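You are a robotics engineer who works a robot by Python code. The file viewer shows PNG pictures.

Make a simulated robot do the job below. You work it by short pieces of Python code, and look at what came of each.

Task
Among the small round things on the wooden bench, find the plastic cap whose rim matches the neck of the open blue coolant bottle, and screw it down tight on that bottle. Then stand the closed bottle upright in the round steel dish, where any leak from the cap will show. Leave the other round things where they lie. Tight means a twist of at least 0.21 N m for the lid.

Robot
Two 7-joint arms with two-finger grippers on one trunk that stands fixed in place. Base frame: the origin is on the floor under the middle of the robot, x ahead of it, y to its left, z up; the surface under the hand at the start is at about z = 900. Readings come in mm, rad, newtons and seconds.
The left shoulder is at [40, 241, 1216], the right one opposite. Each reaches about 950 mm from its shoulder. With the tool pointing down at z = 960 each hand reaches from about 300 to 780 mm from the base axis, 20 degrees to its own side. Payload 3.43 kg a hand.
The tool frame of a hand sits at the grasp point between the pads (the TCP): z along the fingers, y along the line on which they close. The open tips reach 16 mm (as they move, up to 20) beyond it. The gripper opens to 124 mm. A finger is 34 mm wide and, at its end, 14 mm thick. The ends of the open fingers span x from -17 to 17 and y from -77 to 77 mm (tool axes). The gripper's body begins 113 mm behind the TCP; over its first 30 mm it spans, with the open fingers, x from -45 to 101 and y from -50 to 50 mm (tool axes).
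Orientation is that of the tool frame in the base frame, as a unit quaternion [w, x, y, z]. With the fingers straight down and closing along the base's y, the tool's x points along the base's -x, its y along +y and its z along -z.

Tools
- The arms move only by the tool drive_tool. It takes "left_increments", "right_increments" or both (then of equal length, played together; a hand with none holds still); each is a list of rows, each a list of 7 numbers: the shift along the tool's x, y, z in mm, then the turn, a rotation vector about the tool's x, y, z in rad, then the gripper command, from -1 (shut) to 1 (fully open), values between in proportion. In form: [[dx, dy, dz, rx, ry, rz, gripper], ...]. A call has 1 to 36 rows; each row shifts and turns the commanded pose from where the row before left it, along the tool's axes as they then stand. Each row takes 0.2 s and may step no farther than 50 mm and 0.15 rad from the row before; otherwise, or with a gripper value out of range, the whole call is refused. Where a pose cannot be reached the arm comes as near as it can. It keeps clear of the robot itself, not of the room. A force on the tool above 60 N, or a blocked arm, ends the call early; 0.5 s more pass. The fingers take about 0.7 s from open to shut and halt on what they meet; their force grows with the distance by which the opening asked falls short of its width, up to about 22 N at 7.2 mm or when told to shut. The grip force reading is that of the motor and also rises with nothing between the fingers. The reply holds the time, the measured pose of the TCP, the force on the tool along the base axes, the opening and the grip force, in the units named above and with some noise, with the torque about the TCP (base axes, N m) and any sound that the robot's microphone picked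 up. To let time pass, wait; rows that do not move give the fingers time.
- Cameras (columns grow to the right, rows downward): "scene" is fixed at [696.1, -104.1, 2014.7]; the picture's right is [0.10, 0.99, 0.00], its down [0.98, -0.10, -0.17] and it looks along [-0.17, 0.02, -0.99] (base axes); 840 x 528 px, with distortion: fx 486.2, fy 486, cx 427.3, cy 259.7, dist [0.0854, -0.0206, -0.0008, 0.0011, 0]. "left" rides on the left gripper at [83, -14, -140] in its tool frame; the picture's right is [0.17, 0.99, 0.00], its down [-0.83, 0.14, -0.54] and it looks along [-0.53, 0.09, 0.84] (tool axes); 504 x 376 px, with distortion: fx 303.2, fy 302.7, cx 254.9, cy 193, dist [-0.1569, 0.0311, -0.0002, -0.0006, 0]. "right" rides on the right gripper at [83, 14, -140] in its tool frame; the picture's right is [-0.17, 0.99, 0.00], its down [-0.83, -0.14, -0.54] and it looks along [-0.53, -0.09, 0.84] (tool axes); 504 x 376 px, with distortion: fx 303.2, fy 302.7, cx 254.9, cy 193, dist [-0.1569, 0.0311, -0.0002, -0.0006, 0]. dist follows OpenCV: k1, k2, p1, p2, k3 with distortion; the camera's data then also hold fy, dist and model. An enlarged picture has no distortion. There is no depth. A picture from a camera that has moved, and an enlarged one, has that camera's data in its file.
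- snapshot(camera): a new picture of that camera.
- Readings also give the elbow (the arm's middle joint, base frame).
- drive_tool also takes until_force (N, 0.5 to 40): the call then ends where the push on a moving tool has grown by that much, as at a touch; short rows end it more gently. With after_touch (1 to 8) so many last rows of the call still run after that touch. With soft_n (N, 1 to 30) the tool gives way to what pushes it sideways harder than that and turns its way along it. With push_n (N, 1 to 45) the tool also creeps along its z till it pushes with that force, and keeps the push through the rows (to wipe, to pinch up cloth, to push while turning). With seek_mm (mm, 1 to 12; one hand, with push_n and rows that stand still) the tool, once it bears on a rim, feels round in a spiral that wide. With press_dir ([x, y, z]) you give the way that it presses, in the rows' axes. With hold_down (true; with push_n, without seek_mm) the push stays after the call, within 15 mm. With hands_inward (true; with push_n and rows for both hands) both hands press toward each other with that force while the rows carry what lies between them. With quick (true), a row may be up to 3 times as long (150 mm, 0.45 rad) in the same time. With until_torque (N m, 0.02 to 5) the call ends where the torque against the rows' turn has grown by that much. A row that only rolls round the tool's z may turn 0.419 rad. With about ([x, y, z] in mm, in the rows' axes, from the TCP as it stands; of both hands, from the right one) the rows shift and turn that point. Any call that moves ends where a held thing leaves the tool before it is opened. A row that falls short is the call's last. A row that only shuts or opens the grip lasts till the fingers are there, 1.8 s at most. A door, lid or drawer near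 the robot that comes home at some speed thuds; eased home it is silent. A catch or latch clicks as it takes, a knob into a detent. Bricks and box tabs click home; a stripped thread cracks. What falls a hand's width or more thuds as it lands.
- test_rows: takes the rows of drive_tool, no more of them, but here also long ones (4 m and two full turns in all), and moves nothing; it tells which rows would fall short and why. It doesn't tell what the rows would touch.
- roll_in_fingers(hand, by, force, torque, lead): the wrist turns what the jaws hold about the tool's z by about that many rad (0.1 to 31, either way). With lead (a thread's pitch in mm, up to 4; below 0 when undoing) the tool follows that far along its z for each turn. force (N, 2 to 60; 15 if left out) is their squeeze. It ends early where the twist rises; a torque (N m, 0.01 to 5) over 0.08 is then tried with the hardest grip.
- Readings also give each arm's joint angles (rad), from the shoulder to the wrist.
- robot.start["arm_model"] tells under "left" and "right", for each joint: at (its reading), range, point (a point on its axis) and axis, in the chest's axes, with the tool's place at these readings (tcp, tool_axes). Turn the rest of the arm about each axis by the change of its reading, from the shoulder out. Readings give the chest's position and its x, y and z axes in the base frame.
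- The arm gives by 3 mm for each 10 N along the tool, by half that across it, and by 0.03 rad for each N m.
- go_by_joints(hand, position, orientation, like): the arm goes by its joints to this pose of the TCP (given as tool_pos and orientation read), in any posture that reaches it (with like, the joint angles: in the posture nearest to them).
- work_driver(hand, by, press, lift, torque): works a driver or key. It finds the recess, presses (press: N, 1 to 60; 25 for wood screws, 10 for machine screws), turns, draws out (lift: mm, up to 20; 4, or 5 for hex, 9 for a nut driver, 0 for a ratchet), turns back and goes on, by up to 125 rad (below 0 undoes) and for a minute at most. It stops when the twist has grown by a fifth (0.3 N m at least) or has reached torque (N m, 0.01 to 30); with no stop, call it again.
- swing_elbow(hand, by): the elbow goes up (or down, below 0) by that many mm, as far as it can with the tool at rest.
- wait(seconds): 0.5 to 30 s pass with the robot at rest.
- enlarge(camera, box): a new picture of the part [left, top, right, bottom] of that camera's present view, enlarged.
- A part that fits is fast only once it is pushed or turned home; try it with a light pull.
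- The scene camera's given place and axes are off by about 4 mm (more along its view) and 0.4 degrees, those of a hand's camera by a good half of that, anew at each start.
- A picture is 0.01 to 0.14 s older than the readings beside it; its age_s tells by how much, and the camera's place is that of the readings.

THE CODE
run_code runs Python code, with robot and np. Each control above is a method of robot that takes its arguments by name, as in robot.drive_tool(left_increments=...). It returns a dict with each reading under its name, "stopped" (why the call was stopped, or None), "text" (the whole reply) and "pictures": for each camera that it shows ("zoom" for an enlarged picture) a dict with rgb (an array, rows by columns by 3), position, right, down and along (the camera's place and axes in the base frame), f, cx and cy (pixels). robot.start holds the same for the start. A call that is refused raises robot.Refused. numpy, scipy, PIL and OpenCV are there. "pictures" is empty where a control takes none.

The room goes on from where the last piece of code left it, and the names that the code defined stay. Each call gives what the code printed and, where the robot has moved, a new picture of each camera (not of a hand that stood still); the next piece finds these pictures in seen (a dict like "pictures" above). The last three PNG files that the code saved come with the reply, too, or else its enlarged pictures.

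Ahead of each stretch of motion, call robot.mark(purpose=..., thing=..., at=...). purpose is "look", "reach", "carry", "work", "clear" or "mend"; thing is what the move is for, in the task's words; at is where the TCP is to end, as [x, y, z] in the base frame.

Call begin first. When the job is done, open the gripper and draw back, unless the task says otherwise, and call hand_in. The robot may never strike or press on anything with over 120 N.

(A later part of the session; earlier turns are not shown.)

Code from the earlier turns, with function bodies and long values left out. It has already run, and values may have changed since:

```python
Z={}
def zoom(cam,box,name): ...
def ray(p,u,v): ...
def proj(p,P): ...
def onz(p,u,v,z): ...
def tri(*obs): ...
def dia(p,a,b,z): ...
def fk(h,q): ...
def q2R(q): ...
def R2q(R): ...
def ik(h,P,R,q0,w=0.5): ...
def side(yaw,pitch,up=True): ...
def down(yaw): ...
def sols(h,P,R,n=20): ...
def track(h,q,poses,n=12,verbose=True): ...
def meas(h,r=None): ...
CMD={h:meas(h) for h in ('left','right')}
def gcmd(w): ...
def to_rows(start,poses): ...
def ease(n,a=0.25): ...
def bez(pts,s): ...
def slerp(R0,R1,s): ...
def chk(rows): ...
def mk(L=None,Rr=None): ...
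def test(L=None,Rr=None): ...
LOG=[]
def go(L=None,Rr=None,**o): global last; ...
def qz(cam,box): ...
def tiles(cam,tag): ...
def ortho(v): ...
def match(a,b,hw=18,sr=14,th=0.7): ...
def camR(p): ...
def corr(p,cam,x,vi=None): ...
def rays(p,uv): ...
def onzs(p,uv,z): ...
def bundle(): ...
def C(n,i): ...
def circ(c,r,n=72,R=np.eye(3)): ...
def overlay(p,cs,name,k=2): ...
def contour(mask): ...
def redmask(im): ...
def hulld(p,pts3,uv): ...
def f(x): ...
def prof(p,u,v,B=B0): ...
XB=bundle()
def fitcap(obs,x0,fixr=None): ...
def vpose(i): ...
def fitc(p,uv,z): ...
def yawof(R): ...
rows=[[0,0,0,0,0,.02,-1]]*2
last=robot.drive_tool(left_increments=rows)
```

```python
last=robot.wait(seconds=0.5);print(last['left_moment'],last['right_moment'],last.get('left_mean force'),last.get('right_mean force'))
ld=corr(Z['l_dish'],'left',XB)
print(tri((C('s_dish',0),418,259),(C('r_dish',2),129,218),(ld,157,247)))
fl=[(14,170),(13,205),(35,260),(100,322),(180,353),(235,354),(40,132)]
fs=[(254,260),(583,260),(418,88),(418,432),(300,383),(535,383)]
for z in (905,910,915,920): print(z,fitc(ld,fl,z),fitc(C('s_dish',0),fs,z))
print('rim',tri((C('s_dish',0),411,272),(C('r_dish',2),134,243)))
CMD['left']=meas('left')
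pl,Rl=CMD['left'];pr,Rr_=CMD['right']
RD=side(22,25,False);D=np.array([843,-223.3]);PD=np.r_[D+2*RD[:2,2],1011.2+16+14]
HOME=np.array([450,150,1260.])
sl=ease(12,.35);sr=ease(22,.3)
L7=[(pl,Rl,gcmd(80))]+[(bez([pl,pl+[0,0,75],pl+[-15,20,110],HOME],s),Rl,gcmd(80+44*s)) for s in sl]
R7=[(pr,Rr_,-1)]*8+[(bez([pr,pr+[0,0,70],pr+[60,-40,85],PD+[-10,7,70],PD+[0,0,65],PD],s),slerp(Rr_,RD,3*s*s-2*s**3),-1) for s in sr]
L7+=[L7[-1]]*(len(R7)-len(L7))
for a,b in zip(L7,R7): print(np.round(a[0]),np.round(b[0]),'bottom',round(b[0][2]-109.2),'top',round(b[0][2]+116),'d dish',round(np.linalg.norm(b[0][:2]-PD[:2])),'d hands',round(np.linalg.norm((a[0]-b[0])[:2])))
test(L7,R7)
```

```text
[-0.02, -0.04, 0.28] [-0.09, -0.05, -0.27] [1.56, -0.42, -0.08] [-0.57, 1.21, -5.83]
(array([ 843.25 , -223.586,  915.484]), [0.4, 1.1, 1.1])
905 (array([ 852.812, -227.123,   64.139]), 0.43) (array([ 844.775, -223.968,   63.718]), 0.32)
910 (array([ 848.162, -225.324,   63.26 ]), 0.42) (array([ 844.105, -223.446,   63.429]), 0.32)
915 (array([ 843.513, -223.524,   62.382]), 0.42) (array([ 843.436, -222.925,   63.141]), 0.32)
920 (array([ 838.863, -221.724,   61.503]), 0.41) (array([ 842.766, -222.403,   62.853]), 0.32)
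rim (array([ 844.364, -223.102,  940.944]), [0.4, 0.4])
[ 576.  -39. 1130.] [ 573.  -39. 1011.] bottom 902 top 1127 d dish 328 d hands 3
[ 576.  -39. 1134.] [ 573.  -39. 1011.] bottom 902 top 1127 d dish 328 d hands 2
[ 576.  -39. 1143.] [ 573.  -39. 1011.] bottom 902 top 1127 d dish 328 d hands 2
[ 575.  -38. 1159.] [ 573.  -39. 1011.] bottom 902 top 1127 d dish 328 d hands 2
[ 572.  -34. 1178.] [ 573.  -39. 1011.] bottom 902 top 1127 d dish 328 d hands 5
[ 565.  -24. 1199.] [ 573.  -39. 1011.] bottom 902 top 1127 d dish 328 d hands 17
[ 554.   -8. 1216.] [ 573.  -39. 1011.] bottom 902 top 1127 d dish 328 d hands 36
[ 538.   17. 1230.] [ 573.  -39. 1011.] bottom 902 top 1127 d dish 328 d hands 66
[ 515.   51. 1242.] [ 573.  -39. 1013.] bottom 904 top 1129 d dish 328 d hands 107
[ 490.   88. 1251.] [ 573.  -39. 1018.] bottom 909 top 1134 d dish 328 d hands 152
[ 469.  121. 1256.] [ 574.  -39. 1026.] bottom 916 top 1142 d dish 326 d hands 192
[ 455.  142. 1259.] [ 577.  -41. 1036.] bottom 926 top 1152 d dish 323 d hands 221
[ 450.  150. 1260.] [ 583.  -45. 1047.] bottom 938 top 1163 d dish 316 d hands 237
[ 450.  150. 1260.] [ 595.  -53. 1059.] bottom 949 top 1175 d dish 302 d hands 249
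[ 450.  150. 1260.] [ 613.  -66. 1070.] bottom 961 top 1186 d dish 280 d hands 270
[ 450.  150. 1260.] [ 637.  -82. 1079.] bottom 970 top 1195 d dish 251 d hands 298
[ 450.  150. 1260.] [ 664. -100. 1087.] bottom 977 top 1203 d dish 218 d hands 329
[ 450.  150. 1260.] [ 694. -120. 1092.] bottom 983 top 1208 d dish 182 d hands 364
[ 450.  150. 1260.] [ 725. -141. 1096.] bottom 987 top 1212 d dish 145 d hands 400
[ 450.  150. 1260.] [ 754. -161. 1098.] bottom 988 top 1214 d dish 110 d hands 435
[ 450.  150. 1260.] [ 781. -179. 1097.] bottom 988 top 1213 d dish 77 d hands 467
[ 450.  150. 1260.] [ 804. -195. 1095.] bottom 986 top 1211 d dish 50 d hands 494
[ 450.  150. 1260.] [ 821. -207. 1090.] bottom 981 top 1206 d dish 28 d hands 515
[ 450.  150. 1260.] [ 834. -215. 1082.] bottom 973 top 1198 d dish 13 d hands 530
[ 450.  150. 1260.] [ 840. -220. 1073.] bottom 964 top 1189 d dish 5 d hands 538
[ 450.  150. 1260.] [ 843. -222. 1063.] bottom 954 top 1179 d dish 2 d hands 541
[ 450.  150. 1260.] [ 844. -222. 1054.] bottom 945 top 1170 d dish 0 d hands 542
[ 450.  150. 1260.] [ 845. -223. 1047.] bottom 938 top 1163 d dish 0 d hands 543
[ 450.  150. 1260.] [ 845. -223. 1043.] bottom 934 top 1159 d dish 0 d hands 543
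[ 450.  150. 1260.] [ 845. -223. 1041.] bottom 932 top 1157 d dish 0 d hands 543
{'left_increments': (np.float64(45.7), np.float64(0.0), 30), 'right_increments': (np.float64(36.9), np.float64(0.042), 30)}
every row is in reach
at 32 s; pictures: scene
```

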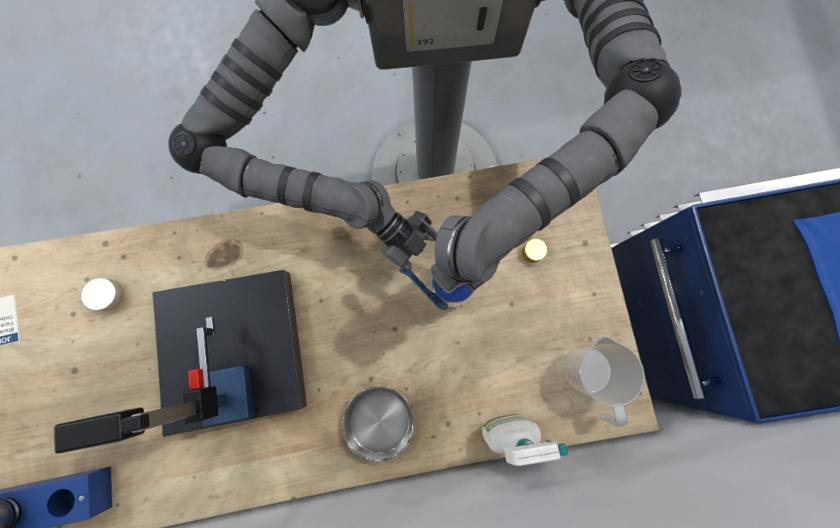

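```python
robot.mark(purpose='clear',thing='red plastic cap',at=[float(a) for a in HOME])
go(L7[:13])
zoom('right',[238,320,318,376],'r_neck12')
```

```text
time_s: 35.1
left_tool_pos: [449.3, 148.6, 1258.6]
left_orientation: [0.002, -0.281, 0.96, -0.001]
left_contact_force: [0.3, 0.1, 0.1]
left_moment: [0.01, 0.0, -0.02]
left_width: 124.1
left_finger_force: 0.0
left_joint angles: [2.328, 0.611, -1.766, 1.707, -1.681, 2.155, -2.229]
left_elbow: [274.4, 426.2, 1429.9]
right_tool_pos: [574.9, -39.0, 1010.5]
right_orientation: [0.491, -0.335, 0.776, 0.211]
right_contact_force: [-1.1, -0.9, -5.4]
right_moment: [-0.05, -0.01, 0.01]
right_width: 88.2
right_finger_force: 20.6
right_joint angles: [1.178, 0.876, -1.407, 2.121, -2.724, 0.7, -2.543]
right_elbow: [280.3, -505.7, 1123.9]
left joints allow a turn about the tool's z of: [0.698, -5.585]
chest position: [0.5, -1.1, 1215.9]
chest axes: [[1.0, 0.0, -0.0002], [0.0, 1.0, 0.0001], [0.0002, -0.0001, 1.0]]
left meas-cmd [-0.7 -1.4 -1.4] [-0.003 -0.005 -0.   ]
r_neck12 {'position': array([ 452. , -147.5,  995.2]), 'right': array([-0.668,  0.73 ,  0.148]), 'down': array([ 0.01 , -0.19 ,  0.982]), 'along': array([0.744, 0.657, 0.119]), 'f': 1739.3, 'cx': 108.8, 'cy': -751.8, 'age_s': 0.051, 'rgb': (376, 504, 3)}
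at 35 s; pictures: scene, left, r_neck12.png
```

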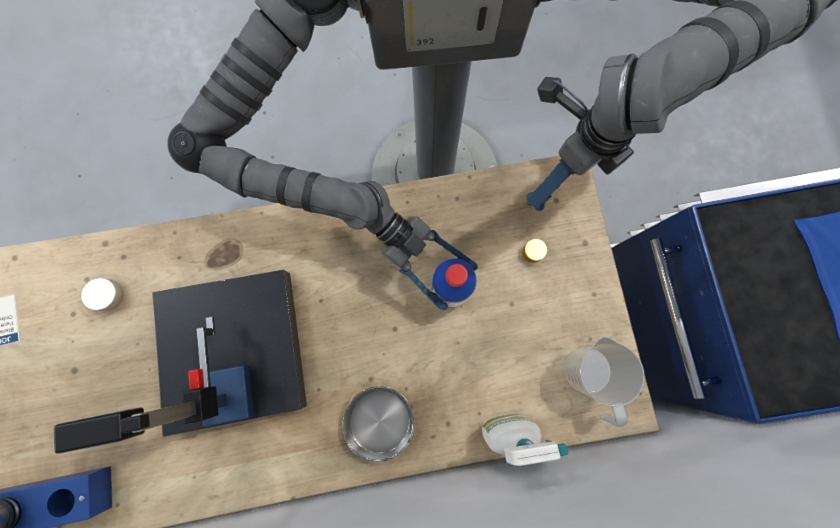

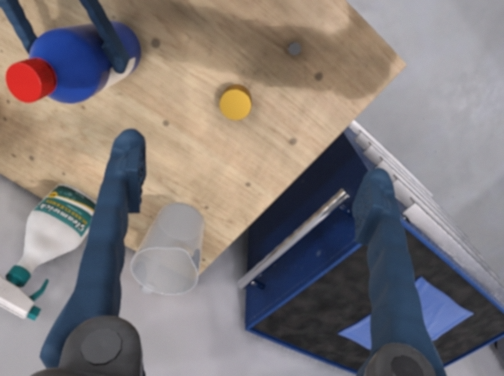

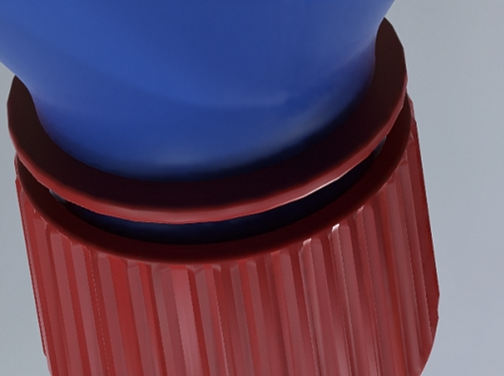

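```python
robot.mark(purpose='carry',thing='closed blue coolant bottle into the round steel dish',at=[float(PD[0]),float(PD[1]),1024.])
go(None,R7[8:])
if not last['stopped']:
    R8=[(PD-[0,0,d],RD,-1) for d in np.arange(2.5,33,2.5)]
    go(None,R8,until_force=5)
zoom('scene',[310,365,450,480],'s_dish2')
```

```text
time_s: 40.2
left_tool_pos: [449.7, 148.5, 1258.5]
left_orientation: [0.002, -0.282, 0.959, 0.0]
left_contact_force: [-0.7, 0.9, 0.2]
left_moment: [0.01, -0.01, 0.0]
left_width: 124.1
left_finger_force: 0.0
left_joint angles: [2.328, 0.609, -1.768, 1.705, -1.681, 2.157, -2.231]
left_elbow: [274.5, 425.9, 1430.5]
right_tool_pos: [844.5, -225.9, 1041.0]
right_orientation: [0.526, -0.157, 0.83, 0.099]
right_contact_force: [0.2, 0.1, -8.2]
right_moment: [0.0, -0.01, -0.01]
right_width: 88.2
right_finger_force: 20.7
right_joint angles: [1.484, 0.693, -1.623, 1.237, -2.169, 0.414, -2.731]
right_elbow: [337.0, -451.6, 1187.1]
right joints allow a turn about the tool's z of: [6.283, -1.571]
chest position: [0.7, -1.1, 1215.9]
chest axes: [[1.0, 0.0, -0.0004], [0.0, 1.0, 0.0001], [0.0004, -0.0001, 1.0]]
right meas-cmd [-0.181 -3.279 -0.2  ] [-0.003  0.004 -0.011]
time_s: 42.6
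left_tool_pos: [449.6, 148.6, 1258.5]
left_orientation: [0.002, -0.282, 0.959, 0.0]
left_contact_force: [-1.1, 0.2, 0.4]
left_moment: [-0.03, 0.0, -0.03]
left_width: 124.1
left_finger_force: 0.0
left_joint angles: [2.328, 0.609, -1.768, 1.705, -1.681, 2.157, -2.231]
left_elbow: [274.5, 425.9, 1430.5]
right_tool_pos: [845.5, -225.4, 1024.3]
right_orientation: [0.527, -0.157, 0.829, 0.098]
right_contact_force: [1.1, -0.1, -4.9]
right_moment: [-0.01, -0.09, -0.02]
right_width: 88.2
right_finger_force: 21.1
right_joint angles: [1.45, 0.688, -1.613, 1.227, -2.204, 0.391, -2.705]
right_elbow: [340.1, -449.2, 1178.1]
right joints allow a turn about the tool's z of: [6.283, -1.571]
chest position: [0.6, -1.1, 1215.9]
chest axes: [[1.0, 0.0, -0.0003], [0.0, 1.0, 0.0001], [0.0003, -0.0001, 1.0]]
stopped in row 9 (right hand): the force on the tool changed by as much as was asked; the commanded pose now lies on the row's line, as far along as the tool got
right meas-cmd [ 0.819 -2.779 15.6  ] [-0.004  0.001 -0.012]
s_dish2 {'position': array([ 696.1, -104.1, 2014.7]), 'right': array([0.102, 0.995, 0.   ]), 'down': array([ 0.98 , -0.1  , -0.172]), 'along': array([-0.171,  0.017, -0.985]), 'f': 2273.4, 'cx': 639.4, 'cy': -489.1, 'age_s': 0.05, 'rgb': (526, 840, 3)}
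at 43 s; pictures: scene, right, s_dish2.png
```

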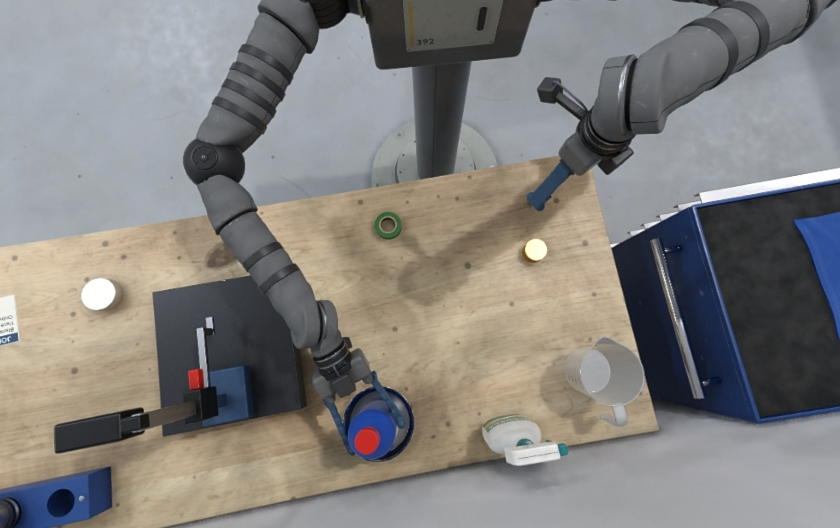

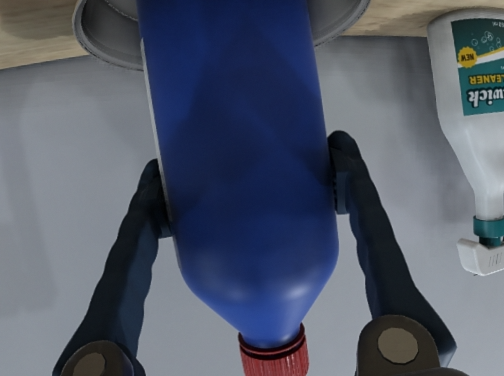

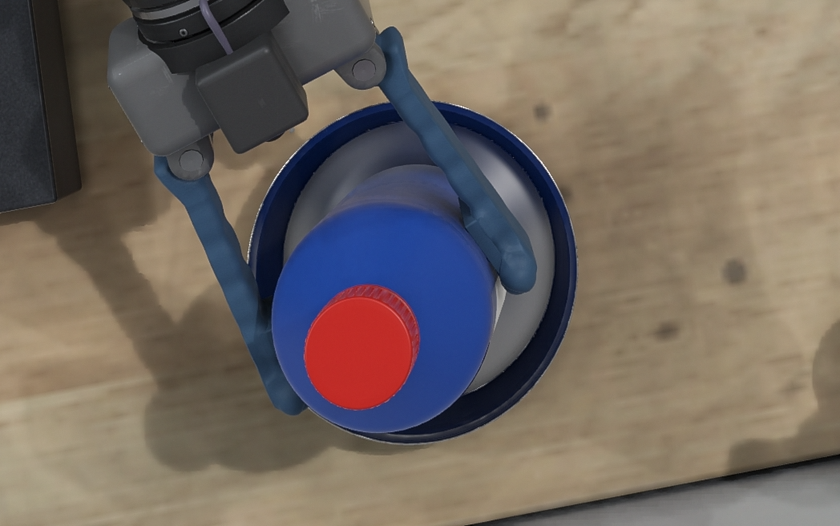

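```python
pr,Rr_=CMD['right'];p1=pr-[0,0,.7];zd=Rr_[:,2]
END=p1-210*zd+[0,0,45]
R9=[(p1,Rr_,-1),(p1,Rr_,1.)]+[(bez([p1,p1-130*zd,END],s),Rr_,1.) for s in ease(11,.4)]
test(None,R9)
robot.mark(purpose='clear',thing='closed blue coolant bottle',at=[float(a) for a in END])
go(None,R9)
zoom('scene',[320,375,440,470],'s_dish3');zoom('right',[150,0,350,150],'r_end')
```

```text
{'right_increments': (np.float64(36.2), np.float64(0.0), 13)}
every row is in reach
time_s: 46.4
left_tool_pos: [449.3, 148.6, 1258.6]
left_orientation: [0.002, -0.282, 0.959, 0.0]
left_contact_force: [0.0, 0.0, 0.8]
left_moment: [-0.01, 0.0, -0.02]
left_width: 124.1
left_finger_force: 0.0
left_joint angles: [2.328, 0.609, -1.768, 1.705, -1.681, 2.157, -2.231]
left_elbow: [274.5, 425.9, 1430.5]
right_tool_pos: [669.0, -295.9, 1159.7]
right_orientation: [0.527, -0.157, 0.829, 0.099]
right_contact_force: [-0.7, 0.0, 0.2]
right_moment: [0.02, -0.04, -0.01]
right_width: 123.9
right_finger_force: 0.0
right_joint angles: [1.655, 1.218, -1.534, 1.943, -2.253, 0.74, -2.712]
right_elbow: [194.3, -575.2, 1228.3]
right joints allow a turn about the tool's z of: [6.283, -0.349]
chest position: [0.3, -1.0, 1215.9]
chest axes: [[1.0, 0.0, 0.0], [0.0, 1.0, 0.0], [0.0, 0.0, 1.0]]
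right meas-cmd [ 0.666 -1.574  1.874] [0.002 0.    0.001]
s_dish3 {'position': array([ 696.1, -104.1, 2014.7]), 'right': array([0.102, 0.995, 0.   ]), 'down': array([ 0.98 , -0.1  , -0.172]), 'along': array([-0.171,  0.017, -0.985]), 'f': 2748.0, 'cx': 685.3, 'cy': -647.0, 'age_s': 0.035, 'rgb': (526, 840, 3)}
r_end {'position': array([ 511.9, -342.9, 1143.9]), 'right': array([-0.294,  0.944,  0.149]), 'down': array([-0.076, -0.178,  0.981]), 'along': array([0.953, 0.277, 0.124]), 'f': 678.8, 'cx': 263.9, 'cy': 473.1, 'age_s': 0.046, 'rgb': (376, 504, 3)}
at 46 s; pictures: scene, right, s_dish3.png, r_end.png
```

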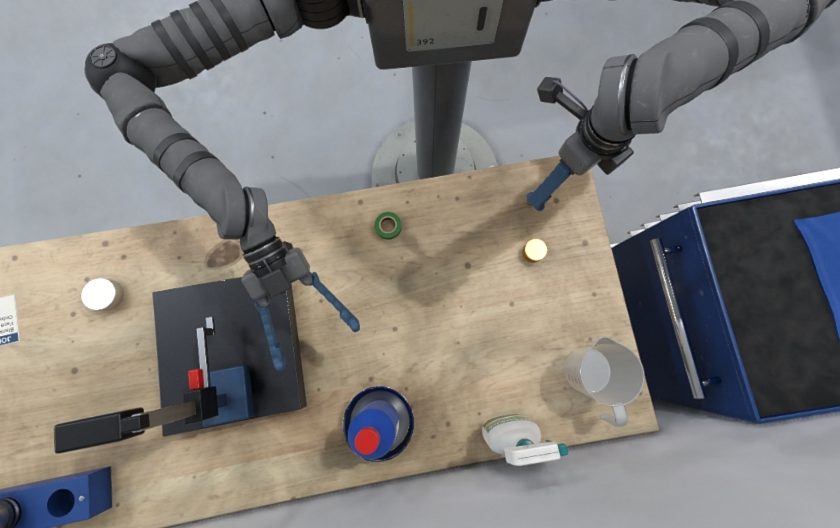

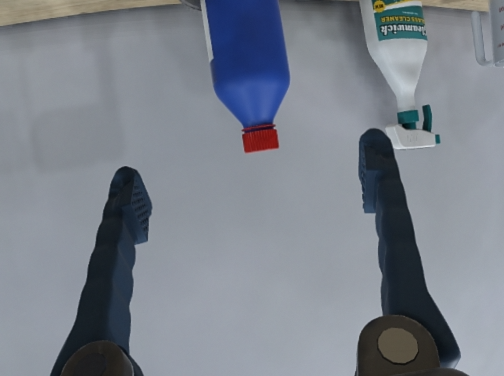

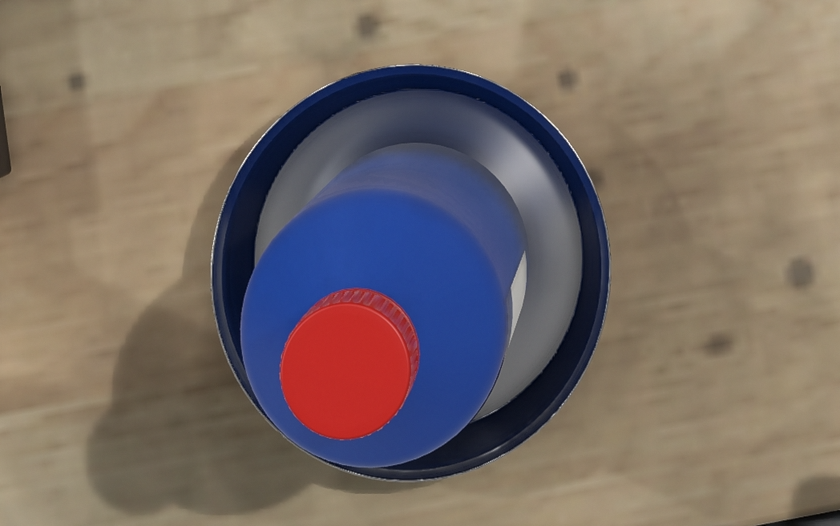

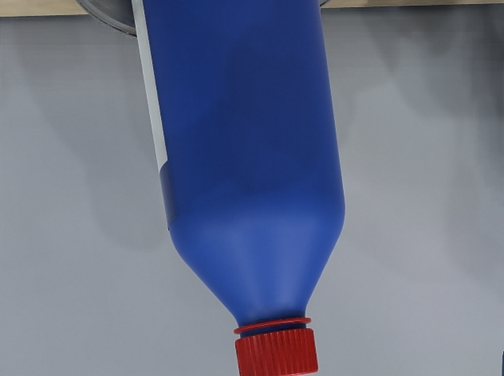

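```python
sd=corr(Z['s_dish3'],'scene',XB);rr=corr(seen['right'],'right',XB)
print('cap top',tri((sd,346,371),(rr,261.5,150)))
print('base',fitc(sd,[(420,143),(380,149),(470,159),(510,197),(526,250)],922))
```

```text
cap top (array([ 843.651, -224.942, 1140.596]), [1.0, 1.0])
base (array([ 842.961, -224.472,   43.119]), 0.17)
at 46 s; pictures: none, as the robot has not moved
```

Request:
hand_in()

```text
Handed in.
```

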